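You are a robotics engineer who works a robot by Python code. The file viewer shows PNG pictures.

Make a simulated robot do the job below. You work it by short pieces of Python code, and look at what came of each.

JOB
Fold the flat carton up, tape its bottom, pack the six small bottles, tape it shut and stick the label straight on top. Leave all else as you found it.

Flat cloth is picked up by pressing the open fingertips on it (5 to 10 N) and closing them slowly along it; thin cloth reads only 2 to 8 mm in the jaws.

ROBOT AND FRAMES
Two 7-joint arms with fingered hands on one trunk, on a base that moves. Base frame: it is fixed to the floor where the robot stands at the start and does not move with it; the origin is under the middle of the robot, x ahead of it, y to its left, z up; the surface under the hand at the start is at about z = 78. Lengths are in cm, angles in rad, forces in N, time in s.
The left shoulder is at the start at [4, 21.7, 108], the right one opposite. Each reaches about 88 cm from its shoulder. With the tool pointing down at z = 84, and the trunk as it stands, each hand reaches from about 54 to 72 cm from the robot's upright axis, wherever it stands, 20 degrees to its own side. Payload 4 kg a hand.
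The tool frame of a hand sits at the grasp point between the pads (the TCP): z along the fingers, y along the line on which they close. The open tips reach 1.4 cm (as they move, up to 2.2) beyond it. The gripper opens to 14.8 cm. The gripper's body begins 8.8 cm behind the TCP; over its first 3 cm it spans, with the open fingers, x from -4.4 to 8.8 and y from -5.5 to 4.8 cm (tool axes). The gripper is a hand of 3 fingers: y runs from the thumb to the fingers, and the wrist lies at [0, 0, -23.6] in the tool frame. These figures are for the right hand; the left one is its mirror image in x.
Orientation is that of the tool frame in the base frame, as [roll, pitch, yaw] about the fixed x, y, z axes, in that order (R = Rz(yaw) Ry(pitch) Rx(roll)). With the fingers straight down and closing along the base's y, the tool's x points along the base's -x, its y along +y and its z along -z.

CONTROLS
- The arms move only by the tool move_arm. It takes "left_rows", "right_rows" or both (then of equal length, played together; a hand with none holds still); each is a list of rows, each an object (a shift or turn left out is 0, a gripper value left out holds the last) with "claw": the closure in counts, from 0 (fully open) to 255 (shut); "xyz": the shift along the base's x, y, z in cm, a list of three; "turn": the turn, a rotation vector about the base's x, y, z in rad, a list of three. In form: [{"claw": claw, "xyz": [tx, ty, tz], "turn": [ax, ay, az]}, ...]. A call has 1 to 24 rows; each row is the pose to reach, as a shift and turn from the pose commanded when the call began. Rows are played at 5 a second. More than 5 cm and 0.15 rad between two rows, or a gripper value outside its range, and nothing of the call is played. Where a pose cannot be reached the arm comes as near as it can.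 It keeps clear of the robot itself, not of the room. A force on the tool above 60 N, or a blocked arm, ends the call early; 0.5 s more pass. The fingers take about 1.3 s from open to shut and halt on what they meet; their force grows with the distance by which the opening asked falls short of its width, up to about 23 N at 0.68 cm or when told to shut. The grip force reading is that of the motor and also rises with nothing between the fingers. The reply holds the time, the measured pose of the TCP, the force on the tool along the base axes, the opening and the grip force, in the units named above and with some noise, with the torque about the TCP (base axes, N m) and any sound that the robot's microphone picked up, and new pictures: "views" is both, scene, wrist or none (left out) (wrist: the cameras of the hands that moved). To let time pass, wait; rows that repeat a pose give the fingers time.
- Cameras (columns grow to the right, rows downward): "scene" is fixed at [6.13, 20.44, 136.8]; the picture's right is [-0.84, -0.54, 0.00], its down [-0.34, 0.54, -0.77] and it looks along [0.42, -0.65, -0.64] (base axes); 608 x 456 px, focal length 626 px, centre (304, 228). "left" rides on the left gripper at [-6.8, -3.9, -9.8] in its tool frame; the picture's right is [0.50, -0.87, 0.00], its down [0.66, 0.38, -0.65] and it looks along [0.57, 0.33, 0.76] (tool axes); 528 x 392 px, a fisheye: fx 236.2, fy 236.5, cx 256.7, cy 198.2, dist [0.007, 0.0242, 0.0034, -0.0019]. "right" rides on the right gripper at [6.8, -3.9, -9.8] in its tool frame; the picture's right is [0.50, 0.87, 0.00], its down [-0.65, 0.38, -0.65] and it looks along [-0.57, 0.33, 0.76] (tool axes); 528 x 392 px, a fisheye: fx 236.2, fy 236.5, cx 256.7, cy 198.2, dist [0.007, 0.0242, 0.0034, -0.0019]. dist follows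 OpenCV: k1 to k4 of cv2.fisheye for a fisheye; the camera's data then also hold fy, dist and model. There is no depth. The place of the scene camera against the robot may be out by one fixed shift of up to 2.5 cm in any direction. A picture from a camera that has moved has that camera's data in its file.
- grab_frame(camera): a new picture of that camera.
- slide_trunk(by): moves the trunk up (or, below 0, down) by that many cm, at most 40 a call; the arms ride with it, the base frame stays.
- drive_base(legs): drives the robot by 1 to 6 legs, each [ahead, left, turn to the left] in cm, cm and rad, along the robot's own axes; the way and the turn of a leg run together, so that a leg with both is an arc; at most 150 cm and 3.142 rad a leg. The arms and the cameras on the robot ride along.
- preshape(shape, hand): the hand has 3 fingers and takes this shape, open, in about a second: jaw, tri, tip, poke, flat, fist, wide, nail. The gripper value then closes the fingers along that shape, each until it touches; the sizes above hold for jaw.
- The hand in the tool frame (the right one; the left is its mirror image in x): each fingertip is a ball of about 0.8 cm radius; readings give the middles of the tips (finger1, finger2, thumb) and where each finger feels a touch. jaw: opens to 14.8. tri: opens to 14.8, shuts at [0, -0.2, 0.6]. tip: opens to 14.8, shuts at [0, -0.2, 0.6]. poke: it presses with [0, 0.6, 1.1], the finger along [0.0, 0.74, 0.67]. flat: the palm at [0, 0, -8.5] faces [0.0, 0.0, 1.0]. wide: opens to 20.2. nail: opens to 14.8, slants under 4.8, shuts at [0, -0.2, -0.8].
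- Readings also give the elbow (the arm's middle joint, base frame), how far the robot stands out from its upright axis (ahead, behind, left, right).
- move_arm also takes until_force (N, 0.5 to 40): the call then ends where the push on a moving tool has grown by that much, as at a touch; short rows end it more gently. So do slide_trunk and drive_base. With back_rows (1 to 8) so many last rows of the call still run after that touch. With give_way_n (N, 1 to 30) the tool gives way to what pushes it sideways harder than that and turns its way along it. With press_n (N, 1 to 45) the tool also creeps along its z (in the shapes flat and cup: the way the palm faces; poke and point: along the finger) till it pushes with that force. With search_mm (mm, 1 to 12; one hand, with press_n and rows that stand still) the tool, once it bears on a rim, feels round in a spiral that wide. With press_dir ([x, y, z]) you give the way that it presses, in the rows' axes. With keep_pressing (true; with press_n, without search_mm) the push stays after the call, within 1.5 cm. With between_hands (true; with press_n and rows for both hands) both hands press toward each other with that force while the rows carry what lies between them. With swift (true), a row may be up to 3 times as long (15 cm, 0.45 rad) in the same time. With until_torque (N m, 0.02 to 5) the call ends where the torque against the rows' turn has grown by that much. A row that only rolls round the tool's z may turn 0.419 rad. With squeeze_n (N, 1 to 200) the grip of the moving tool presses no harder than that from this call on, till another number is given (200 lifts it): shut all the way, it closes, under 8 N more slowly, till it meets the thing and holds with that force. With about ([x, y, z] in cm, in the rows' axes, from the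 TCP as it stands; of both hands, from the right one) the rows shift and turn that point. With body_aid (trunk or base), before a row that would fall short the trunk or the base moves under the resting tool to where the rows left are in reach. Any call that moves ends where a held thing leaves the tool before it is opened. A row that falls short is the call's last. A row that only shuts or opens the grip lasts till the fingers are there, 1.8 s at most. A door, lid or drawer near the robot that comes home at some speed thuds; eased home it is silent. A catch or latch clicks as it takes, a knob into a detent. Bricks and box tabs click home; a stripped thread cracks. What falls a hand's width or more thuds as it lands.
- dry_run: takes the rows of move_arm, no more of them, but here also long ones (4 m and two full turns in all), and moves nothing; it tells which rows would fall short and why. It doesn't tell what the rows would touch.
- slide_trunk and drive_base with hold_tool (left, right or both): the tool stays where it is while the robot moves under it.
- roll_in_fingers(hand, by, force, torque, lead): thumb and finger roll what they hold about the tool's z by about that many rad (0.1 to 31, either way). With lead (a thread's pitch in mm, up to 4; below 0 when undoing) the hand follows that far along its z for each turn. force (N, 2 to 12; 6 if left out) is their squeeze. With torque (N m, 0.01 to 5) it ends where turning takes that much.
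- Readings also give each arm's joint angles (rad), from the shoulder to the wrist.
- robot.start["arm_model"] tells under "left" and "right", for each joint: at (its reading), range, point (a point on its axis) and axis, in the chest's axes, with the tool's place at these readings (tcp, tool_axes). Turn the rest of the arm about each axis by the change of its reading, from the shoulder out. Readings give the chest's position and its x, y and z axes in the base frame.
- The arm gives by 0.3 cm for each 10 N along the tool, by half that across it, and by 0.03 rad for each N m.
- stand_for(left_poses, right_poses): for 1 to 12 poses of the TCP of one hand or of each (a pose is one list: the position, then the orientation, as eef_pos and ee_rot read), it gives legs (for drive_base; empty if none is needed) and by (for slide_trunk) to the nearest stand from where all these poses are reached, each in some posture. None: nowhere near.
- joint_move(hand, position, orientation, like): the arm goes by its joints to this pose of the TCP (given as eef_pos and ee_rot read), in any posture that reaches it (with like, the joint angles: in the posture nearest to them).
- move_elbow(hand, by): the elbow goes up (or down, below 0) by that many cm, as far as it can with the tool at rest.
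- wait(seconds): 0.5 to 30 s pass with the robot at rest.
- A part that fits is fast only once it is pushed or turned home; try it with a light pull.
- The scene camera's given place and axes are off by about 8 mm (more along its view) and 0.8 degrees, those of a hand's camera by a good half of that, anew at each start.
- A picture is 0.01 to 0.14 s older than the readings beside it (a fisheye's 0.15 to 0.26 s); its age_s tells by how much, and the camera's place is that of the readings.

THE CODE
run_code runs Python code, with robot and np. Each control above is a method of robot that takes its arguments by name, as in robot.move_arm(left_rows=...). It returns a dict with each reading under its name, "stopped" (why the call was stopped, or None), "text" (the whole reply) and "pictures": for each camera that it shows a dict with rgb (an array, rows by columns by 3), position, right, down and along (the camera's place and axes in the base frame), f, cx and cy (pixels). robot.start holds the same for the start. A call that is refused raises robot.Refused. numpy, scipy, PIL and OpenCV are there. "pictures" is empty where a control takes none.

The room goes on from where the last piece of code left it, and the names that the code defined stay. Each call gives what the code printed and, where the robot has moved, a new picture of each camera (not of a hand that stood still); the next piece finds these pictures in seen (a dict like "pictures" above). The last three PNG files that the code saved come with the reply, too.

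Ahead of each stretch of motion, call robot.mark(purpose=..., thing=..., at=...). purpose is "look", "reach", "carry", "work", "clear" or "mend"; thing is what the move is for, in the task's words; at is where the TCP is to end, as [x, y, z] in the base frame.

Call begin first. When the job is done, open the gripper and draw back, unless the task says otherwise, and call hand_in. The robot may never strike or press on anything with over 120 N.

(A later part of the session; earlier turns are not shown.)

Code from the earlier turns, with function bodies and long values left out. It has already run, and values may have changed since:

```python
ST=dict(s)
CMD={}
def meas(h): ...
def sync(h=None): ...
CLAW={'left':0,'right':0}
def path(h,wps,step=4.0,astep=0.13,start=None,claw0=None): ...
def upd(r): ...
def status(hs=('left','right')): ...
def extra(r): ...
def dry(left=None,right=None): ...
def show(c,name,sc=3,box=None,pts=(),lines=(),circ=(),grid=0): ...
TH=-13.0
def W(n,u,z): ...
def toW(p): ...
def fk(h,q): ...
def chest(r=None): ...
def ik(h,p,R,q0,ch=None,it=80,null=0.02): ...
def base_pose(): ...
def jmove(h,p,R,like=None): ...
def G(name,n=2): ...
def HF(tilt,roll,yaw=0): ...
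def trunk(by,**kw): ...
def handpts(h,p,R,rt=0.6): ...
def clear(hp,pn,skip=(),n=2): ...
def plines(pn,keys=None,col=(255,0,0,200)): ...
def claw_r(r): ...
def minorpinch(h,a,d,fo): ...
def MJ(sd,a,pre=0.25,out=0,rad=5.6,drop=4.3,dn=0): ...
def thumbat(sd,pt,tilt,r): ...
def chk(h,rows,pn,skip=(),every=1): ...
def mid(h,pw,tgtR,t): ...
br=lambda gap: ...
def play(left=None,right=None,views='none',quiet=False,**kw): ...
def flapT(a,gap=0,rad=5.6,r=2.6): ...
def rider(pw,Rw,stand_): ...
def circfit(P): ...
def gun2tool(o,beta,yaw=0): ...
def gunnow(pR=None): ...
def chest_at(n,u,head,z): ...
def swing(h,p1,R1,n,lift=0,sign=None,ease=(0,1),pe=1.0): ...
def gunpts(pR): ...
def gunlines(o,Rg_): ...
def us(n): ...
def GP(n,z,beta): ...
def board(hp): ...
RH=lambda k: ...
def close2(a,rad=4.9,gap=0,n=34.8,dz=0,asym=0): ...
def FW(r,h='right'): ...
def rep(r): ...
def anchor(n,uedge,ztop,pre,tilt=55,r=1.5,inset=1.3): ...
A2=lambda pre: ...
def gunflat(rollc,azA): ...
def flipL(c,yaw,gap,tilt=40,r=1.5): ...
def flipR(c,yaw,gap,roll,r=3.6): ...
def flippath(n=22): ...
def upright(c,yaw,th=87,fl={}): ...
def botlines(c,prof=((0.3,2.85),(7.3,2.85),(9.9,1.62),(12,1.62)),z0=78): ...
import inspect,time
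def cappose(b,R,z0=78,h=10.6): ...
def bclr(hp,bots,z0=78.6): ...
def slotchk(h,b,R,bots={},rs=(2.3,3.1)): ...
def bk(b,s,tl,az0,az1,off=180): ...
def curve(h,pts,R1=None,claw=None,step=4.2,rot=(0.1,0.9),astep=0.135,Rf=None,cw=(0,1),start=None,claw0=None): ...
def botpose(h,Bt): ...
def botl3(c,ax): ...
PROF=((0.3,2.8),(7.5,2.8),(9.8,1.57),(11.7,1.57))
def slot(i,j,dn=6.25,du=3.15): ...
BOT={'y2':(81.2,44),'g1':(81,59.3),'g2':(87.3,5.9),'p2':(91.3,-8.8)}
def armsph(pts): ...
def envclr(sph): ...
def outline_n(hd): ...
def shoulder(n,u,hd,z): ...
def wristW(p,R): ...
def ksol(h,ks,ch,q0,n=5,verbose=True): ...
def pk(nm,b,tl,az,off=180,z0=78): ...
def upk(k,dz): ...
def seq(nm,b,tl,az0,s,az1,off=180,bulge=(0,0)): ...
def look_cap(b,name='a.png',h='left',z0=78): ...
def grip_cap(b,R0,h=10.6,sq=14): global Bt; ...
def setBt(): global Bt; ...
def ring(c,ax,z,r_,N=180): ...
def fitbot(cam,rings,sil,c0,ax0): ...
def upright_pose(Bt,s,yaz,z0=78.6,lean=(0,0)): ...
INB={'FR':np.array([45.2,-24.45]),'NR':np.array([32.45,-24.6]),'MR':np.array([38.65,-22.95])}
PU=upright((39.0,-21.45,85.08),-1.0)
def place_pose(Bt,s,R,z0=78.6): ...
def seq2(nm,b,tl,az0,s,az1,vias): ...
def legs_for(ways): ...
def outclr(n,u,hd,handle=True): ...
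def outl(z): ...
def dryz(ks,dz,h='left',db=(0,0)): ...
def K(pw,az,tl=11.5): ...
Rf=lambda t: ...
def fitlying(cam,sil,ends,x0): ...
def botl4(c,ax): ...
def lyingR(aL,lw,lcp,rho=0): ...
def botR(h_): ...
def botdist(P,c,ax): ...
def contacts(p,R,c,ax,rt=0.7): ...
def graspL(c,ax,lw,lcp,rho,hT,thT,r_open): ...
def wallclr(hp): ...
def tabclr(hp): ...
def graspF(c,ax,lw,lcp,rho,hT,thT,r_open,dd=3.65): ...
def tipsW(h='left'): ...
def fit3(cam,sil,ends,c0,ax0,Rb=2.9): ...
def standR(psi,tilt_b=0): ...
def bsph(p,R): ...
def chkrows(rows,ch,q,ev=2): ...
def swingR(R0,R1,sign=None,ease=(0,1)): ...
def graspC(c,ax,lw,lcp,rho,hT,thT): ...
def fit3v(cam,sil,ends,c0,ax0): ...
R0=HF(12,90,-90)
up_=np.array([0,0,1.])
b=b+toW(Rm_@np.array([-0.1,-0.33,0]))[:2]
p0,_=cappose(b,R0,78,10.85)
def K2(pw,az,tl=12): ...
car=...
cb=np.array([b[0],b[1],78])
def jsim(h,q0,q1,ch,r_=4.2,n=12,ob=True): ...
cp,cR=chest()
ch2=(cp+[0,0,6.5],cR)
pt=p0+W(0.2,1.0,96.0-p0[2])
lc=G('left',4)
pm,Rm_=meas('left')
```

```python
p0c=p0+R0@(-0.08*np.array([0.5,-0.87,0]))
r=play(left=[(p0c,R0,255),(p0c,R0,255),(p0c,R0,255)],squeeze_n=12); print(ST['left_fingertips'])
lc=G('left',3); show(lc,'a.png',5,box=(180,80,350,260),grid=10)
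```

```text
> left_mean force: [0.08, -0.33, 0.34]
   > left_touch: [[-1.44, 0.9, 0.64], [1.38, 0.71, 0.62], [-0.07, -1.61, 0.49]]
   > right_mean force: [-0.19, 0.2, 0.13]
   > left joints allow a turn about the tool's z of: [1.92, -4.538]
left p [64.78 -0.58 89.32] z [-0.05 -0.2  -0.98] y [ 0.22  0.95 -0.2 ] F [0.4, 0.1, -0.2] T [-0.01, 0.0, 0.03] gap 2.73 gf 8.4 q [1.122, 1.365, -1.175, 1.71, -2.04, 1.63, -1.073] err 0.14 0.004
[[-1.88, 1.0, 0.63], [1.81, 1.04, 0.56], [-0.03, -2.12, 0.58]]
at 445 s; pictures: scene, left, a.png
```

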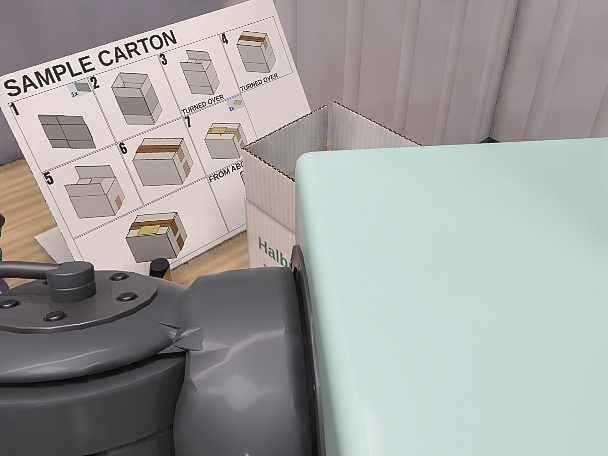

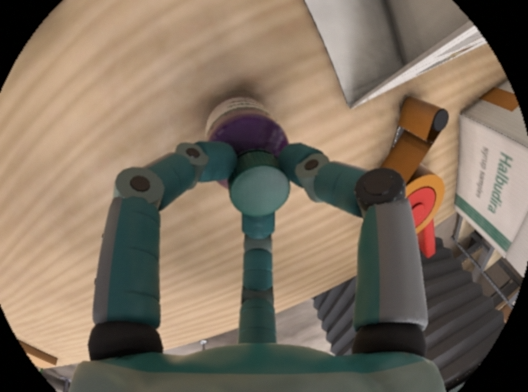

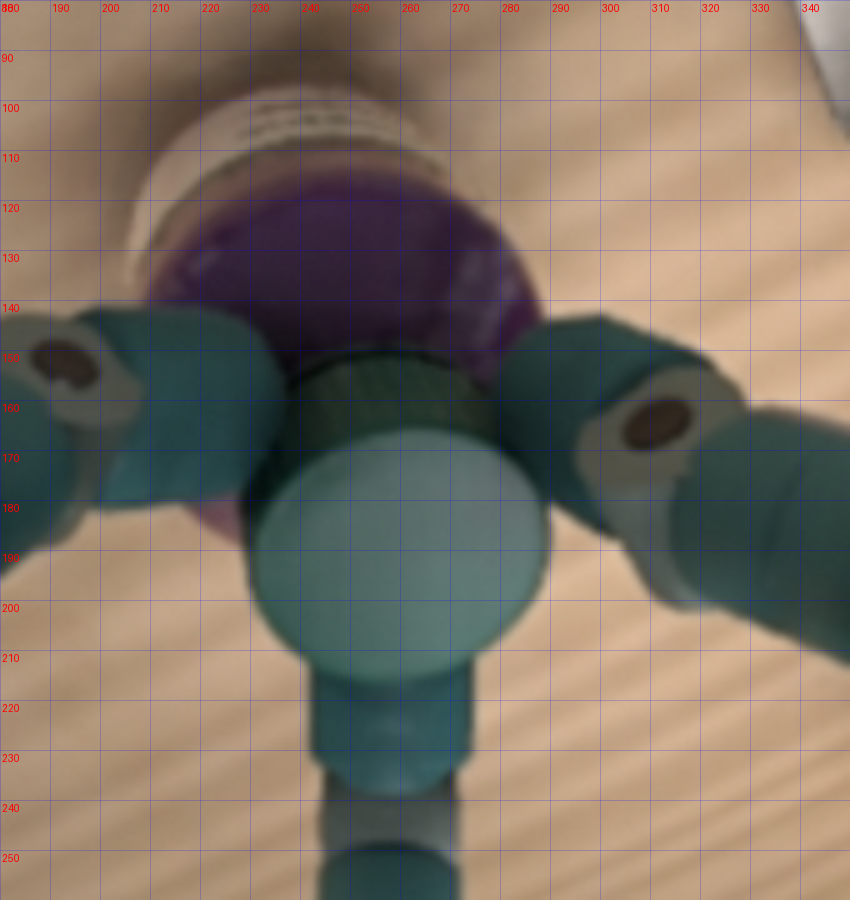

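```python
pm,Rm_=meas('left'); Bt=(np.array([0,0,0.6])-10.8*(Rm_.T@up_),Rm_.T@up_)
R1=HF(12,315,135); s_=np.array([32.45,-18.05]); p1=place_pose(Bt,s_,R1); w=toW(p1); print(w,slotchk('left',s_,R1,INB))
robot.mark(purpose='carry',thing='sixth small bottle (purple) into the carton',at=p1.tolist())
pt=p0c+W(-0.1,0,1.0)
r=play(left=[(pt,R0,255)]*4,squeeze_n=12); print(ST['left_fingertips'])
lc=G('left',3); show(lc,'a.png',5,box=(180,80,350,260),grid=10)
```

```text
[ 32.57 -18.17  89.99] [(0.2, 'th0', 'tT'), (0.0, 'th0', 'tT'), (-0.0, 'fa1', 'ML')]
   > left_mean force: [-0.27, 0.2, -2.1]
   > left_touch: [[-1.36, 0.94, 0.61], [1.26, 0.81, 0.55], [-0.12, -1.46, 0.52]]
   > right_mean force: [0.31, 0.47, 0.12]
   > left joints allow a turn about the tool's z of: [1.92, -4.189]
left p [64.72 -0.38 90.26] z [-0.05 -0.2  -0.98] y [ 0.22  0.95 -0.2 ] F [0.7, 0.4, -3.2] T [0.01, -0.01, 0.01] gap 2.69 gf 11.9 q [1.143, 1.37, -1.168, 1.721, -2.046, 1.663, -1.08] err 0.20 0.004
[[-1.88, 1.0, 0.63], [1.71, 1.11, 0.55], [-0.04, -2.0, 0.55]]
at 446 s; pictures: scene, left, a.png
```

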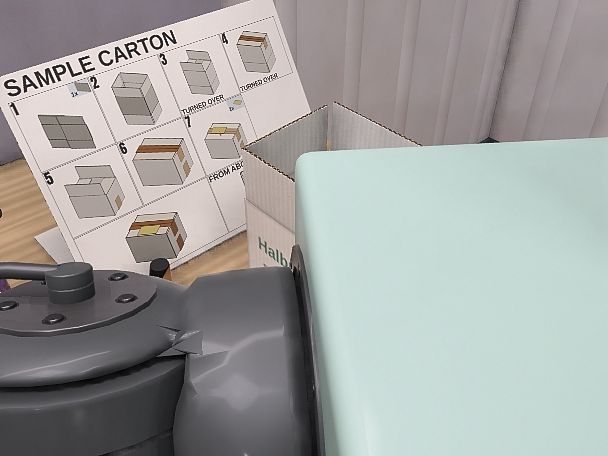

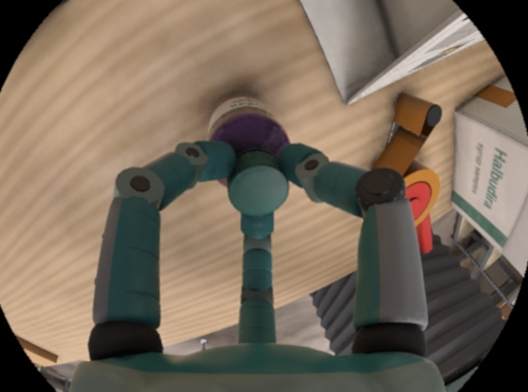

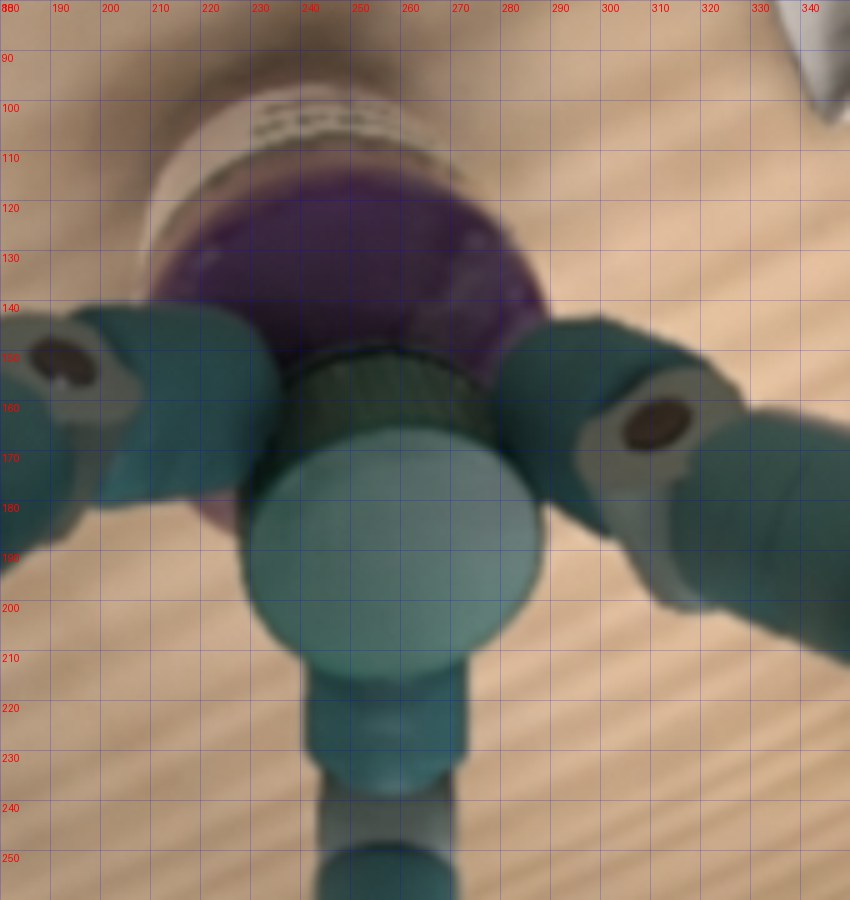

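```python
rows=curve('left',[W(61.5,13.5,96),W(53,5,107.5),W(43,-9,113),W(w[0]+0.6,w[1]-0.5,111.8)],Rf=lambda t:HF(12,90-135*t,-90-135*t),rot=(0.03,1),step=4.0,astep=0.13)
print(len(rows),[ (clear(handpts('left',p,R,2.3)+bsph(p,R),PU,(),1)[0][0],envclr(handpts('left',p,R,2.3)+bsph(p,R))[0]) for p,R,c in rows])
t=dry(left=rows+path('left',[(p1,R1)],start=rows[-1][:2]))
if 'every row' in t['text']:
    r=play(left=rows,squeeze_n=12); print(ST['left_fingertips'])
    lc=G('left',3); c_,ax_=botpose('left',Bt); print(c_,ax_); l28=lc
    show(lc,'a.png',2.4,lines=botl3(c_,ax_)+plines(PU)+sum([botlines(b,PROF,78.6) for b in INB.values()],[]),grid=50)
```

```text
19 [(26.3, 7.1), (25.5, 7.2), (24.5, 7.0), (23.4, 7.1), (22.3, 7.6), (20.3, 8.6), (18.2, 10.0), (16.0, 11.8), (13.8, 13.8), (11.5, 15.7), (9.4, 17.5), (7.3, 19.2), (5.4, 20.9), (3.5, 22.6), (1.9, 24.3), (0.8, 26.0), (0.4, 27.7), (1.0, 29.3), (2.1, 30.9)]
every row is in reach
left fingertips at the last pose, as now bent (base frame): [[26.5, -26.8, 89.2], [29.7, -24.9, 89.2], [26.5, -23.3, 89.8]]
   > left_touch: [[-1.39, 0.9, 0.66], [1.31, 0.87, 0.66], [-0.1, -1.57, 0.57]]
   > left joints allow a turn about the tool's z of: [0.349, -5.934]
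left p [ 27.94 -25.73 111.87] z [-0.11  0.18 -0.98] y [ 0.52 -0.83 -0.21] F [-0.3, -0.7, -2.3] T [-0.02, -0.02, 0.02] gap 2.67 gf 12.3 q [1.868, 0.258, -1.395, 1.606, -1.939, 2.36, -2.677] err 0.21 0.005
[[-1.88, 1.0, 0.63], [1.71, 1.11, 0.55], [-0.04, -2.0, 0.55]]
[ 32.89 -18.62 100.48] [ 0.   -0.01  1.  ]
at 450 s; pictures: scene, left, a.png
```

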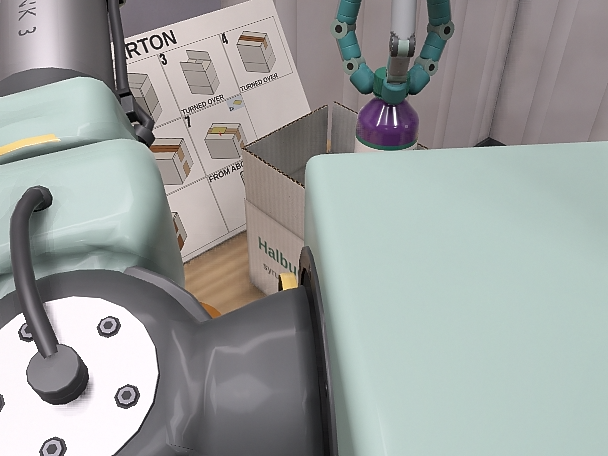

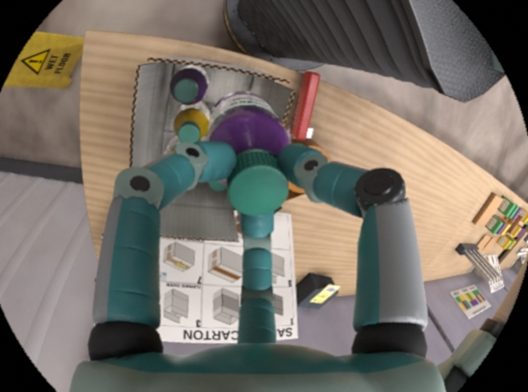

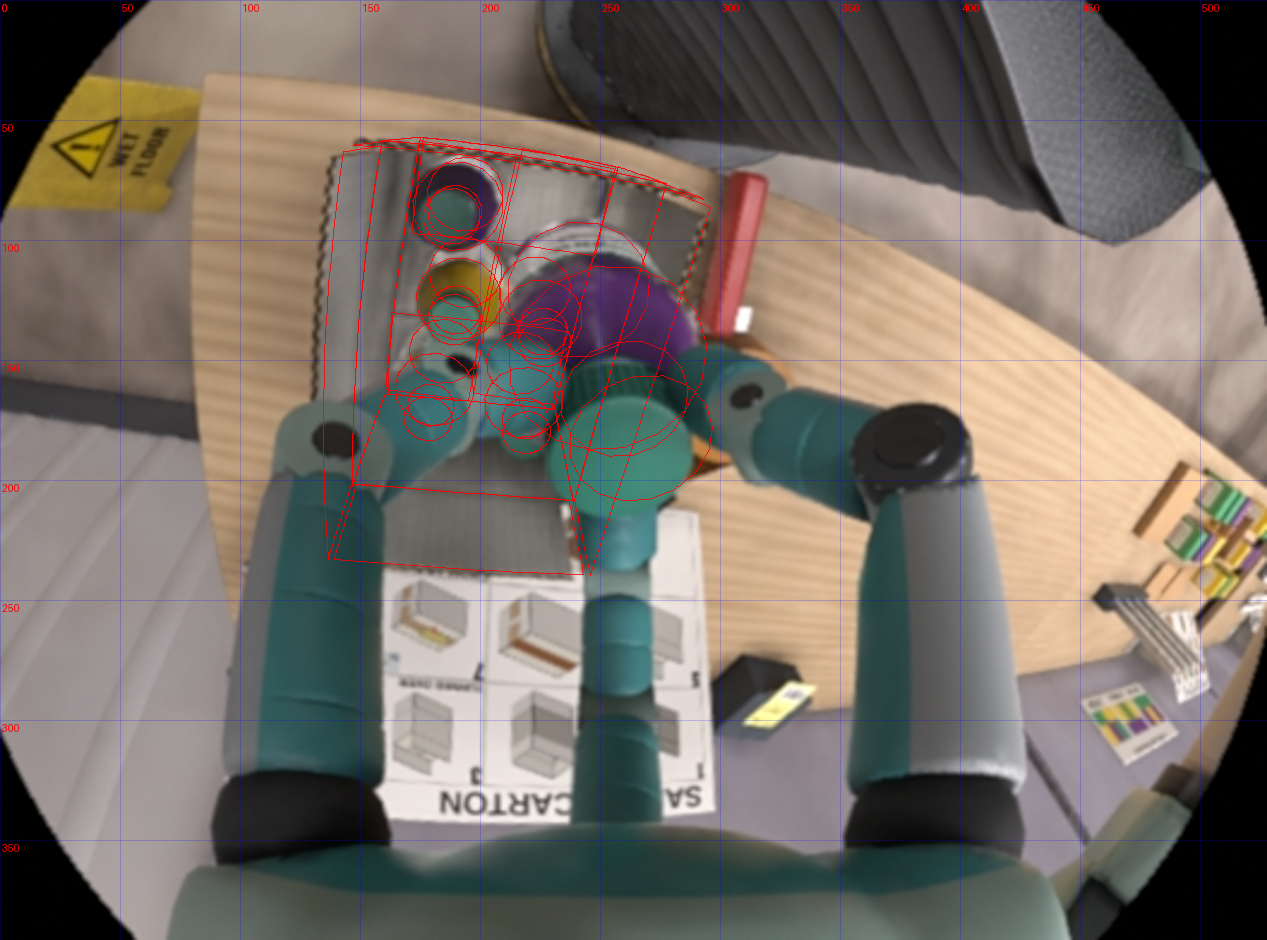

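```python
p1=place_pose(Bt,(32.65,-18.25),R1)
r=play(left=path('left',[(p1+W(0.1,-0.1,9),R1),(p1+W(0,0,1.5),R1)],step=3.3),quiet=True); status(['left'])
if not r['stopped']: r=play(left=path('left',[(p1+W(0,0,-0.8),R1)],step=0.5),until_force=2.5)
c_,ax_=botpose('left',Bt); print(c_,ax_)
```

```text
left p [ 27.61 -25.38  91.36] z [-0.11  0.18 -0.98] y [ 0.52 -0.83 -0.21] F [0.3, -0.8, -2.0] T [0.01, 0.0, -0.01] gap 2.71 gf 12.4 q [1.443, 0.293, -1.482, 1.782, -2.18, 2.079, -2.464] err 0.25 0.004
   > left_touch: [[-1.36, 0.81, 0.63], [1.24, 0.73, 0.65], [-0.12, -1.61, 0.54]]
   > left joints allow a turn about the tool's z of: [0.698, -5.934]
   > stopped in row 5 (left hand): the force on the tool changed by as much as was asked; the commanded pose now lies on the row's line, as far along as the tool got
STOPPED stopped in row 5 (left hand): the force on the tool changed by as much as was asked; the commanded pose now lies on the row's line, as far along as the tool got 
left p [ 27.83 -25.31  90.06] z [-0.11  0.18 -0.98] y [ 0.52 -0.83 -0.21] F [-0.5, 0.5, -2.1] T [0.01, -0.02, 0.02] gap 2.78 gf 12.2 q [1.424, 0.297, -1.499, 1.777, -2.187, 2.053, -2.463] err 0.00 0.000
[ 32.68 -18.25  78.67] [ 0.   -0.01  1.  ]
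at 455 s; pictures: scene, left
```

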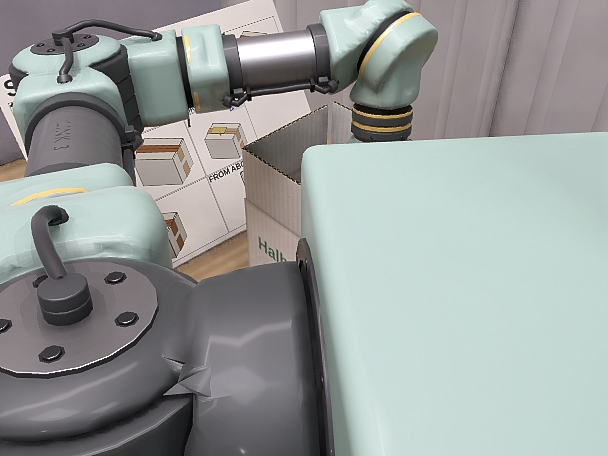

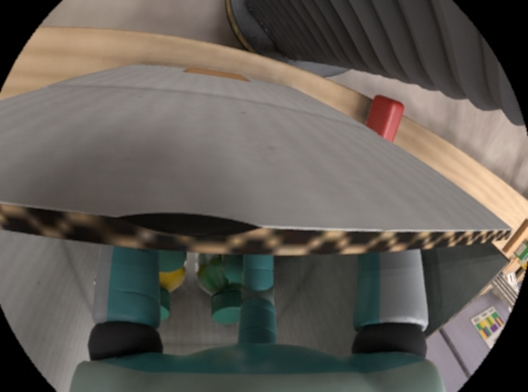

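```python
INB['NL']=c_[:2].copy()
pc,Rc=CMD['left']; pc=pc-[0,0,0.1]; w=toW(pc)
robot.mark(purpose='clear',thing='sixth small bottle',at=W(w[0]+1,w[1]-0.5,104).tolist())
r=play(left=[(pc,Rc,claw_r(2.95))]+path('left',[(pc+W(0,0,3.2),Rc,claw_r(2.95)),(pc+W(1,-0.5,14),Rc,claw_r(2.95))],step=3.6,claw0=claw_r(2.95)))
lc=G('left',4); l29=lc
show(lc,'b.png',2.4,lines=sum([botlines(b,PROF,78.6) for b in INB.values()],[])+plines(PU),grid=50)
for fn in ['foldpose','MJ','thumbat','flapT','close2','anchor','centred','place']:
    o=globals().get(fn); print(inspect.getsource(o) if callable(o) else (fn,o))
```

```text
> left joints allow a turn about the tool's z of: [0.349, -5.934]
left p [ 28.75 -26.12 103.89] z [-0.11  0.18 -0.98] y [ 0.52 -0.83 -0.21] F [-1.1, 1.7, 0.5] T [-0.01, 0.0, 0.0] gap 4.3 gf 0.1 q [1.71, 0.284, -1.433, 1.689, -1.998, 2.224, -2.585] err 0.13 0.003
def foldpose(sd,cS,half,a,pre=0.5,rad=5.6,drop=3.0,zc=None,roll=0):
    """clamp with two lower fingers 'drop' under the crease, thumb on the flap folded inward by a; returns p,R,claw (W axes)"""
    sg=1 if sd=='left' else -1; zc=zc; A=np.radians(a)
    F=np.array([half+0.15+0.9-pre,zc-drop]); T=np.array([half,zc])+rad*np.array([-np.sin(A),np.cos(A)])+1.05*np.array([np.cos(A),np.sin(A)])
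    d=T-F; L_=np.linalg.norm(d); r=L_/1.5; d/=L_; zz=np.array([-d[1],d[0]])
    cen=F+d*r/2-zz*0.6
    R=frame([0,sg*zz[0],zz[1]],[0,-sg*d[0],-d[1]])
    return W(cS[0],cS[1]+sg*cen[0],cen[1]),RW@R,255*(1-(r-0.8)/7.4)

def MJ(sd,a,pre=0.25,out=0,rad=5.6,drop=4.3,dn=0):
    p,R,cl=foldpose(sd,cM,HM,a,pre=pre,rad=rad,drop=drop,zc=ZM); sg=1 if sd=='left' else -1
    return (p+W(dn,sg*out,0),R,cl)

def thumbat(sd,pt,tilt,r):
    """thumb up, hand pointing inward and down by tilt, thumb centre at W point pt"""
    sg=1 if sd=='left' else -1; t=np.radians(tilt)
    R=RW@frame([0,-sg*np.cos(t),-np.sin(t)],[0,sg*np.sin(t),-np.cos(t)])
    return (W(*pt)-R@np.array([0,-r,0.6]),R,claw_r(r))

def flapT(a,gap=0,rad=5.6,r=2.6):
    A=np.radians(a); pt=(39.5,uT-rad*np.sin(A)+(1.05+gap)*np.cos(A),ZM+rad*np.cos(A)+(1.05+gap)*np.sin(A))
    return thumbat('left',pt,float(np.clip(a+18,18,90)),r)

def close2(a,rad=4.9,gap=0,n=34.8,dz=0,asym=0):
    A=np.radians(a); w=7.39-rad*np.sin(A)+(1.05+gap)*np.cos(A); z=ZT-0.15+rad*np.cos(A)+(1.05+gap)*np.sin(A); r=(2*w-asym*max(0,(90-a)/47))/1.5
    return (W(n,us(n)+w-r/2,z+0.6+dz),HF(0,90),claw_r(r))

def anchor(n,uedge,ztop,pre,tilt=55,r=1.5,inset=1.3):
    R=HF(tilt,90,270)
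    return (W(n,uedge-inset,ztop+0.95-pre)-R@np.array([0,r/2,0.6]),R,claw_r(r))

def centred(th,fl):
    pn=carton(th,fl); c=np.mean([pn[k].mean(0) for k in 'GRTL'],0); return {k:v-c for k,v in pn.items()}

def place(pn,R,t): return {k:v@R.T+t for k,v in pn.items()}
at 456 s; pictures: scene, left, b.png
```

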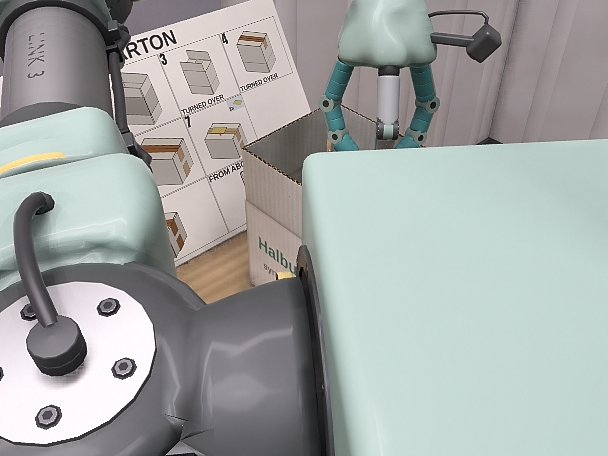

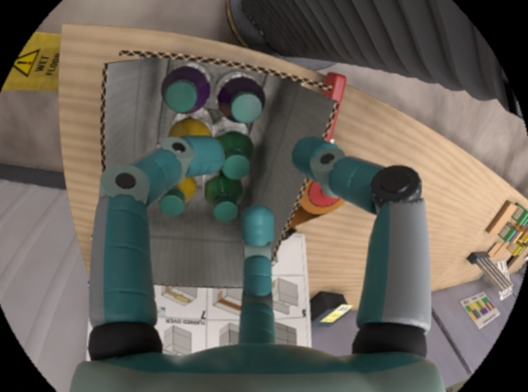

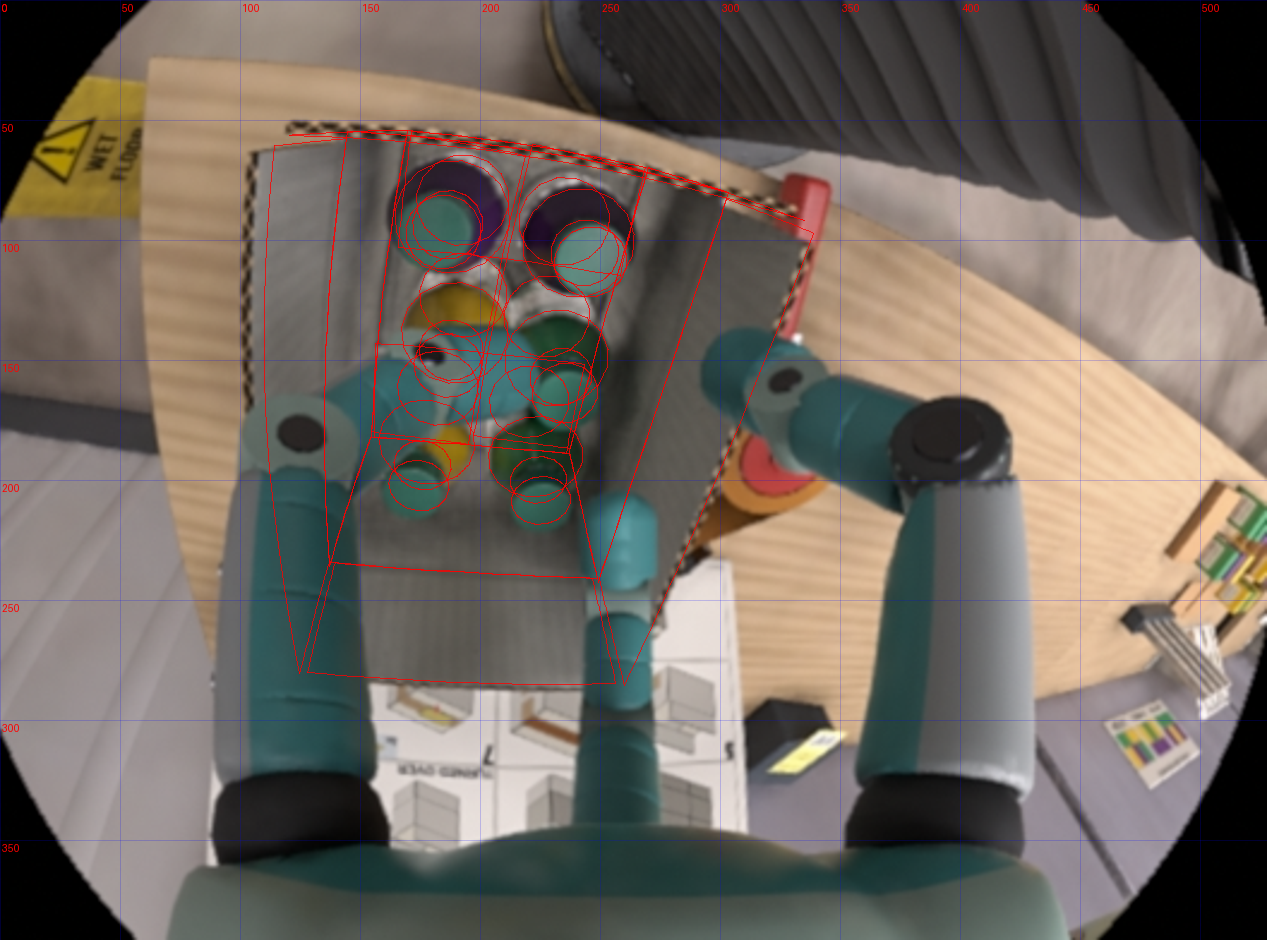

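```python
ST_T=(-4,-3,0); legs,tr=legs_for([ST_T]); print(legs,[outclr(*x) for x in tr])
robot.mark(purpose='reach',thing='short top flaps of the carton',at=W(36,-13.5,98).tolist())
r=robot.drive_base(legs=legs); upd(r); sync(); extra(r); b,h=base_pose(); print(r['stopped'],toW(b),np.degrees(h)-TH); status(); print(toW(meas('left')[0]),toW(meas('right')[0]))
if not r['stopped']:
    r=robot.preshape(shape='wide',hand='left'); upd(r); extra(r); CLAW['left']=0; print(ST['left_fingertips'],ST['left_finger_gap'])
sc=G('scene',4); lc=G('left',3); rc=G('right',3)
show(sc,'a.png',3,box=(200,60,520,400),lines=plines(PU),grid=20); show(rc,'b.png',2,lines=plines(PU)); show(lc,'c.png',2,lines=plines(PU))
```

```text
[[-0.2122073095942473, -8.623416924870874, 0.6691071972407372]] [(3.2, 4.9), (3.7, 5.5), (4.2, 5.9), (4.7, 6.3), (5.3, 6.7), (5.9, 6.9), (6.5, 7.1), (7.1, 7.2), (7.7, 7.2), (8.3, 7.2)]
None [-3.41 -3.22  0.  ] 0.05115383004339513
left p [ 37.12  -8.74 103.9 ] z [-0.2   0.07 -0.98] y [ 0.92 -0.33 -0.21] F [-0.4, -0.6, -0.1] T [-0.03, -0.01, 0.01] gap 4.3 gf 0.1 q [1.71, 0.286, -1.433, 1.693, -1.998, 2.224, -2.583] err 0.00 0.000
right p [ 30.16 -41.98 107.21] z [ 0.12  0.56 -0.82] y [-0.17 -0.8  -0.58] F [0.1, 0.4, 0.8] T [-0.01, -0.03, 0.0] gap 4.37 gf 0.1 q [1.494, 1.243, -1.147, 1.784, -1.621, 1.925, -1.567] err 0.00 0.000
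[ 38.13  -0.17 103.9 ] [ 38.83 -34.12 107.21]
[[-9.41, 5.34, -1.09], [9.39, 5.49, -1.1], [-0.08, -10.74, -1.01]] 17.66
at 460 s; pictures: scene, right, left, a.png, b.png, c.png
```

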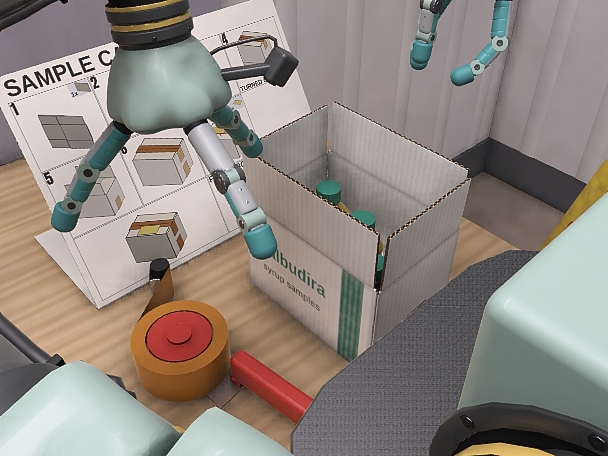

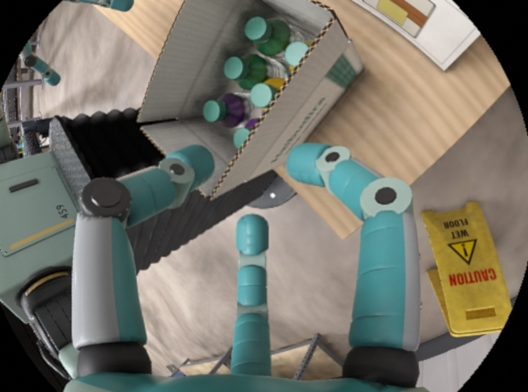

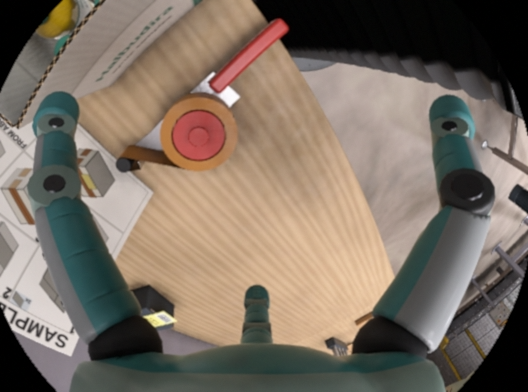

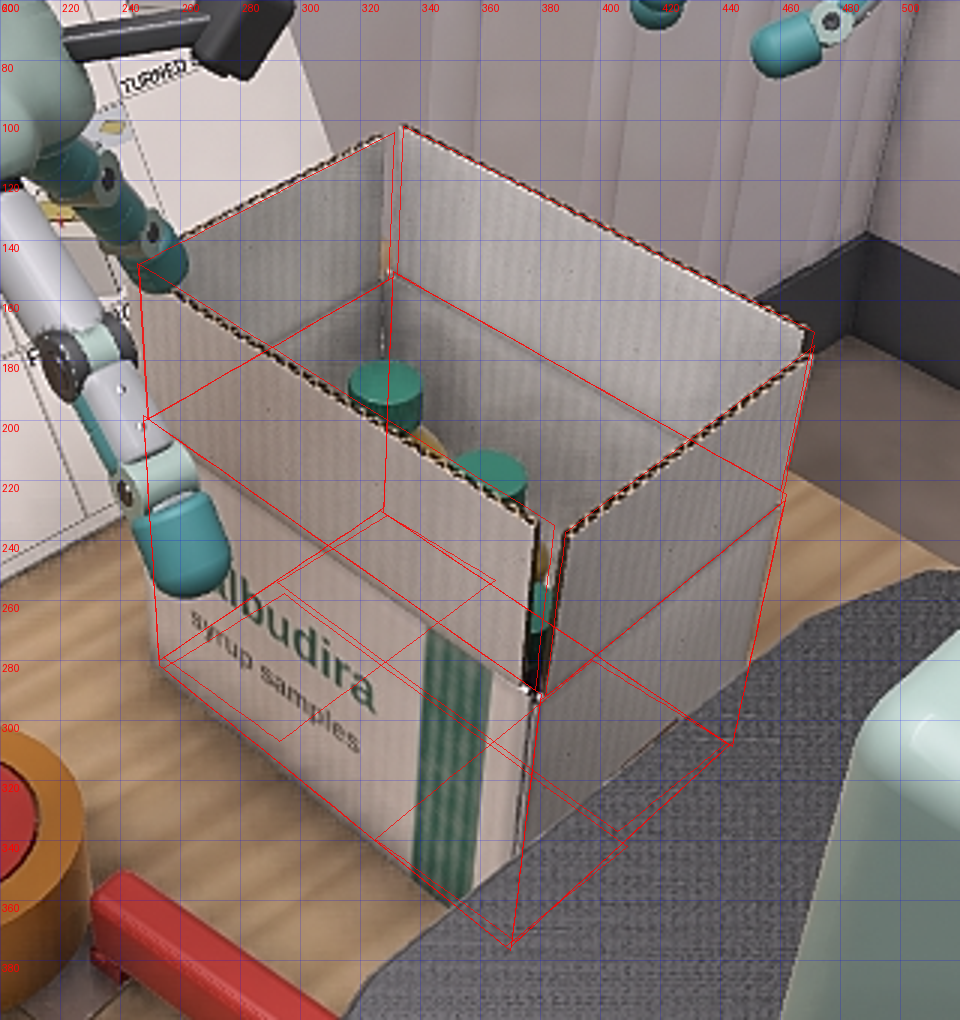

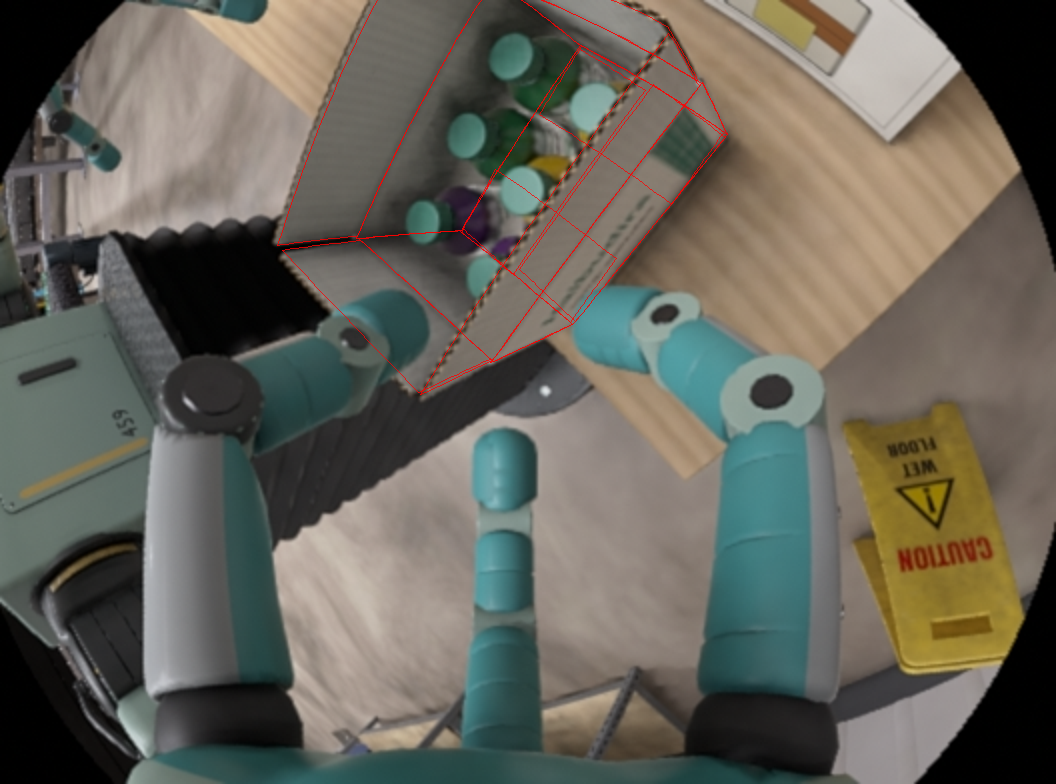

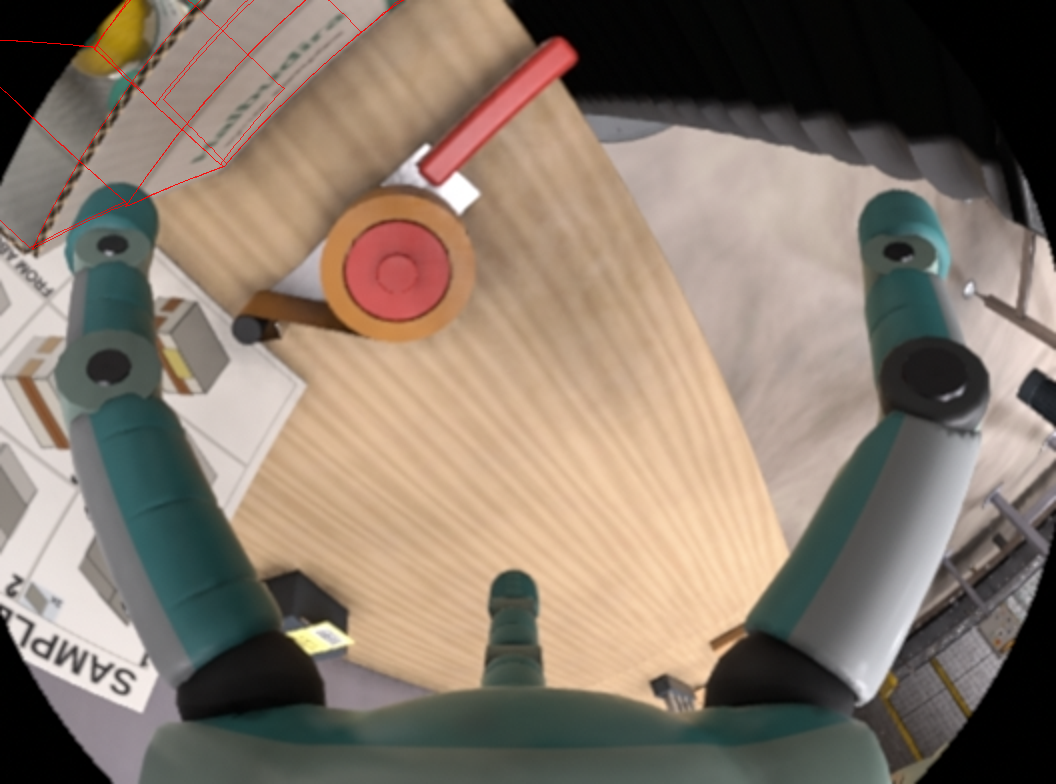

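```python
sc=G('scene',3); lc=G('left',3); rc=G('right',3)
show(sc,'a.png',2,lines=plines(PU)); show(lc,'b.png',2,lines=plines(PU)); show(rc,'c.png',2,lines=plines(PU))
status(['left','right']); print(ST['left_fingertips'])
```

```text
left p [ 37.2   -8.8  103.89] z [-0.2   0.07 -0.98] y [ 0.92 -0.33 -0.21] F [0.2, 0.7, -0.1] T [0.02, 0.0, 0.0] gap 17.66 gf 0.0 q [1.71, 0.284, -1.433, 1.691, -1.998, 2.224, -2.583] err 0.10 0.000
right p [ 30.14 -42.07 107.08] z [ 0.12  0.56 -0.82] y [-0.18 -0.8  -0.58] F [-0.1, 0.3, -0.3] T [0.01, 0.0, 0.0] gap 4.37 gf 0.1 q [1.492, 1.243, -1.147, 1.782, -1.621, 1.923, -1.569] err 0.16 0.002
[[-9.41, 5.34, -1.09], [9.39, 5.49, -1.1], [-0.08, -10.74, -1.01]]
at 460 s; pictures: a.png, b.png, c.png
```

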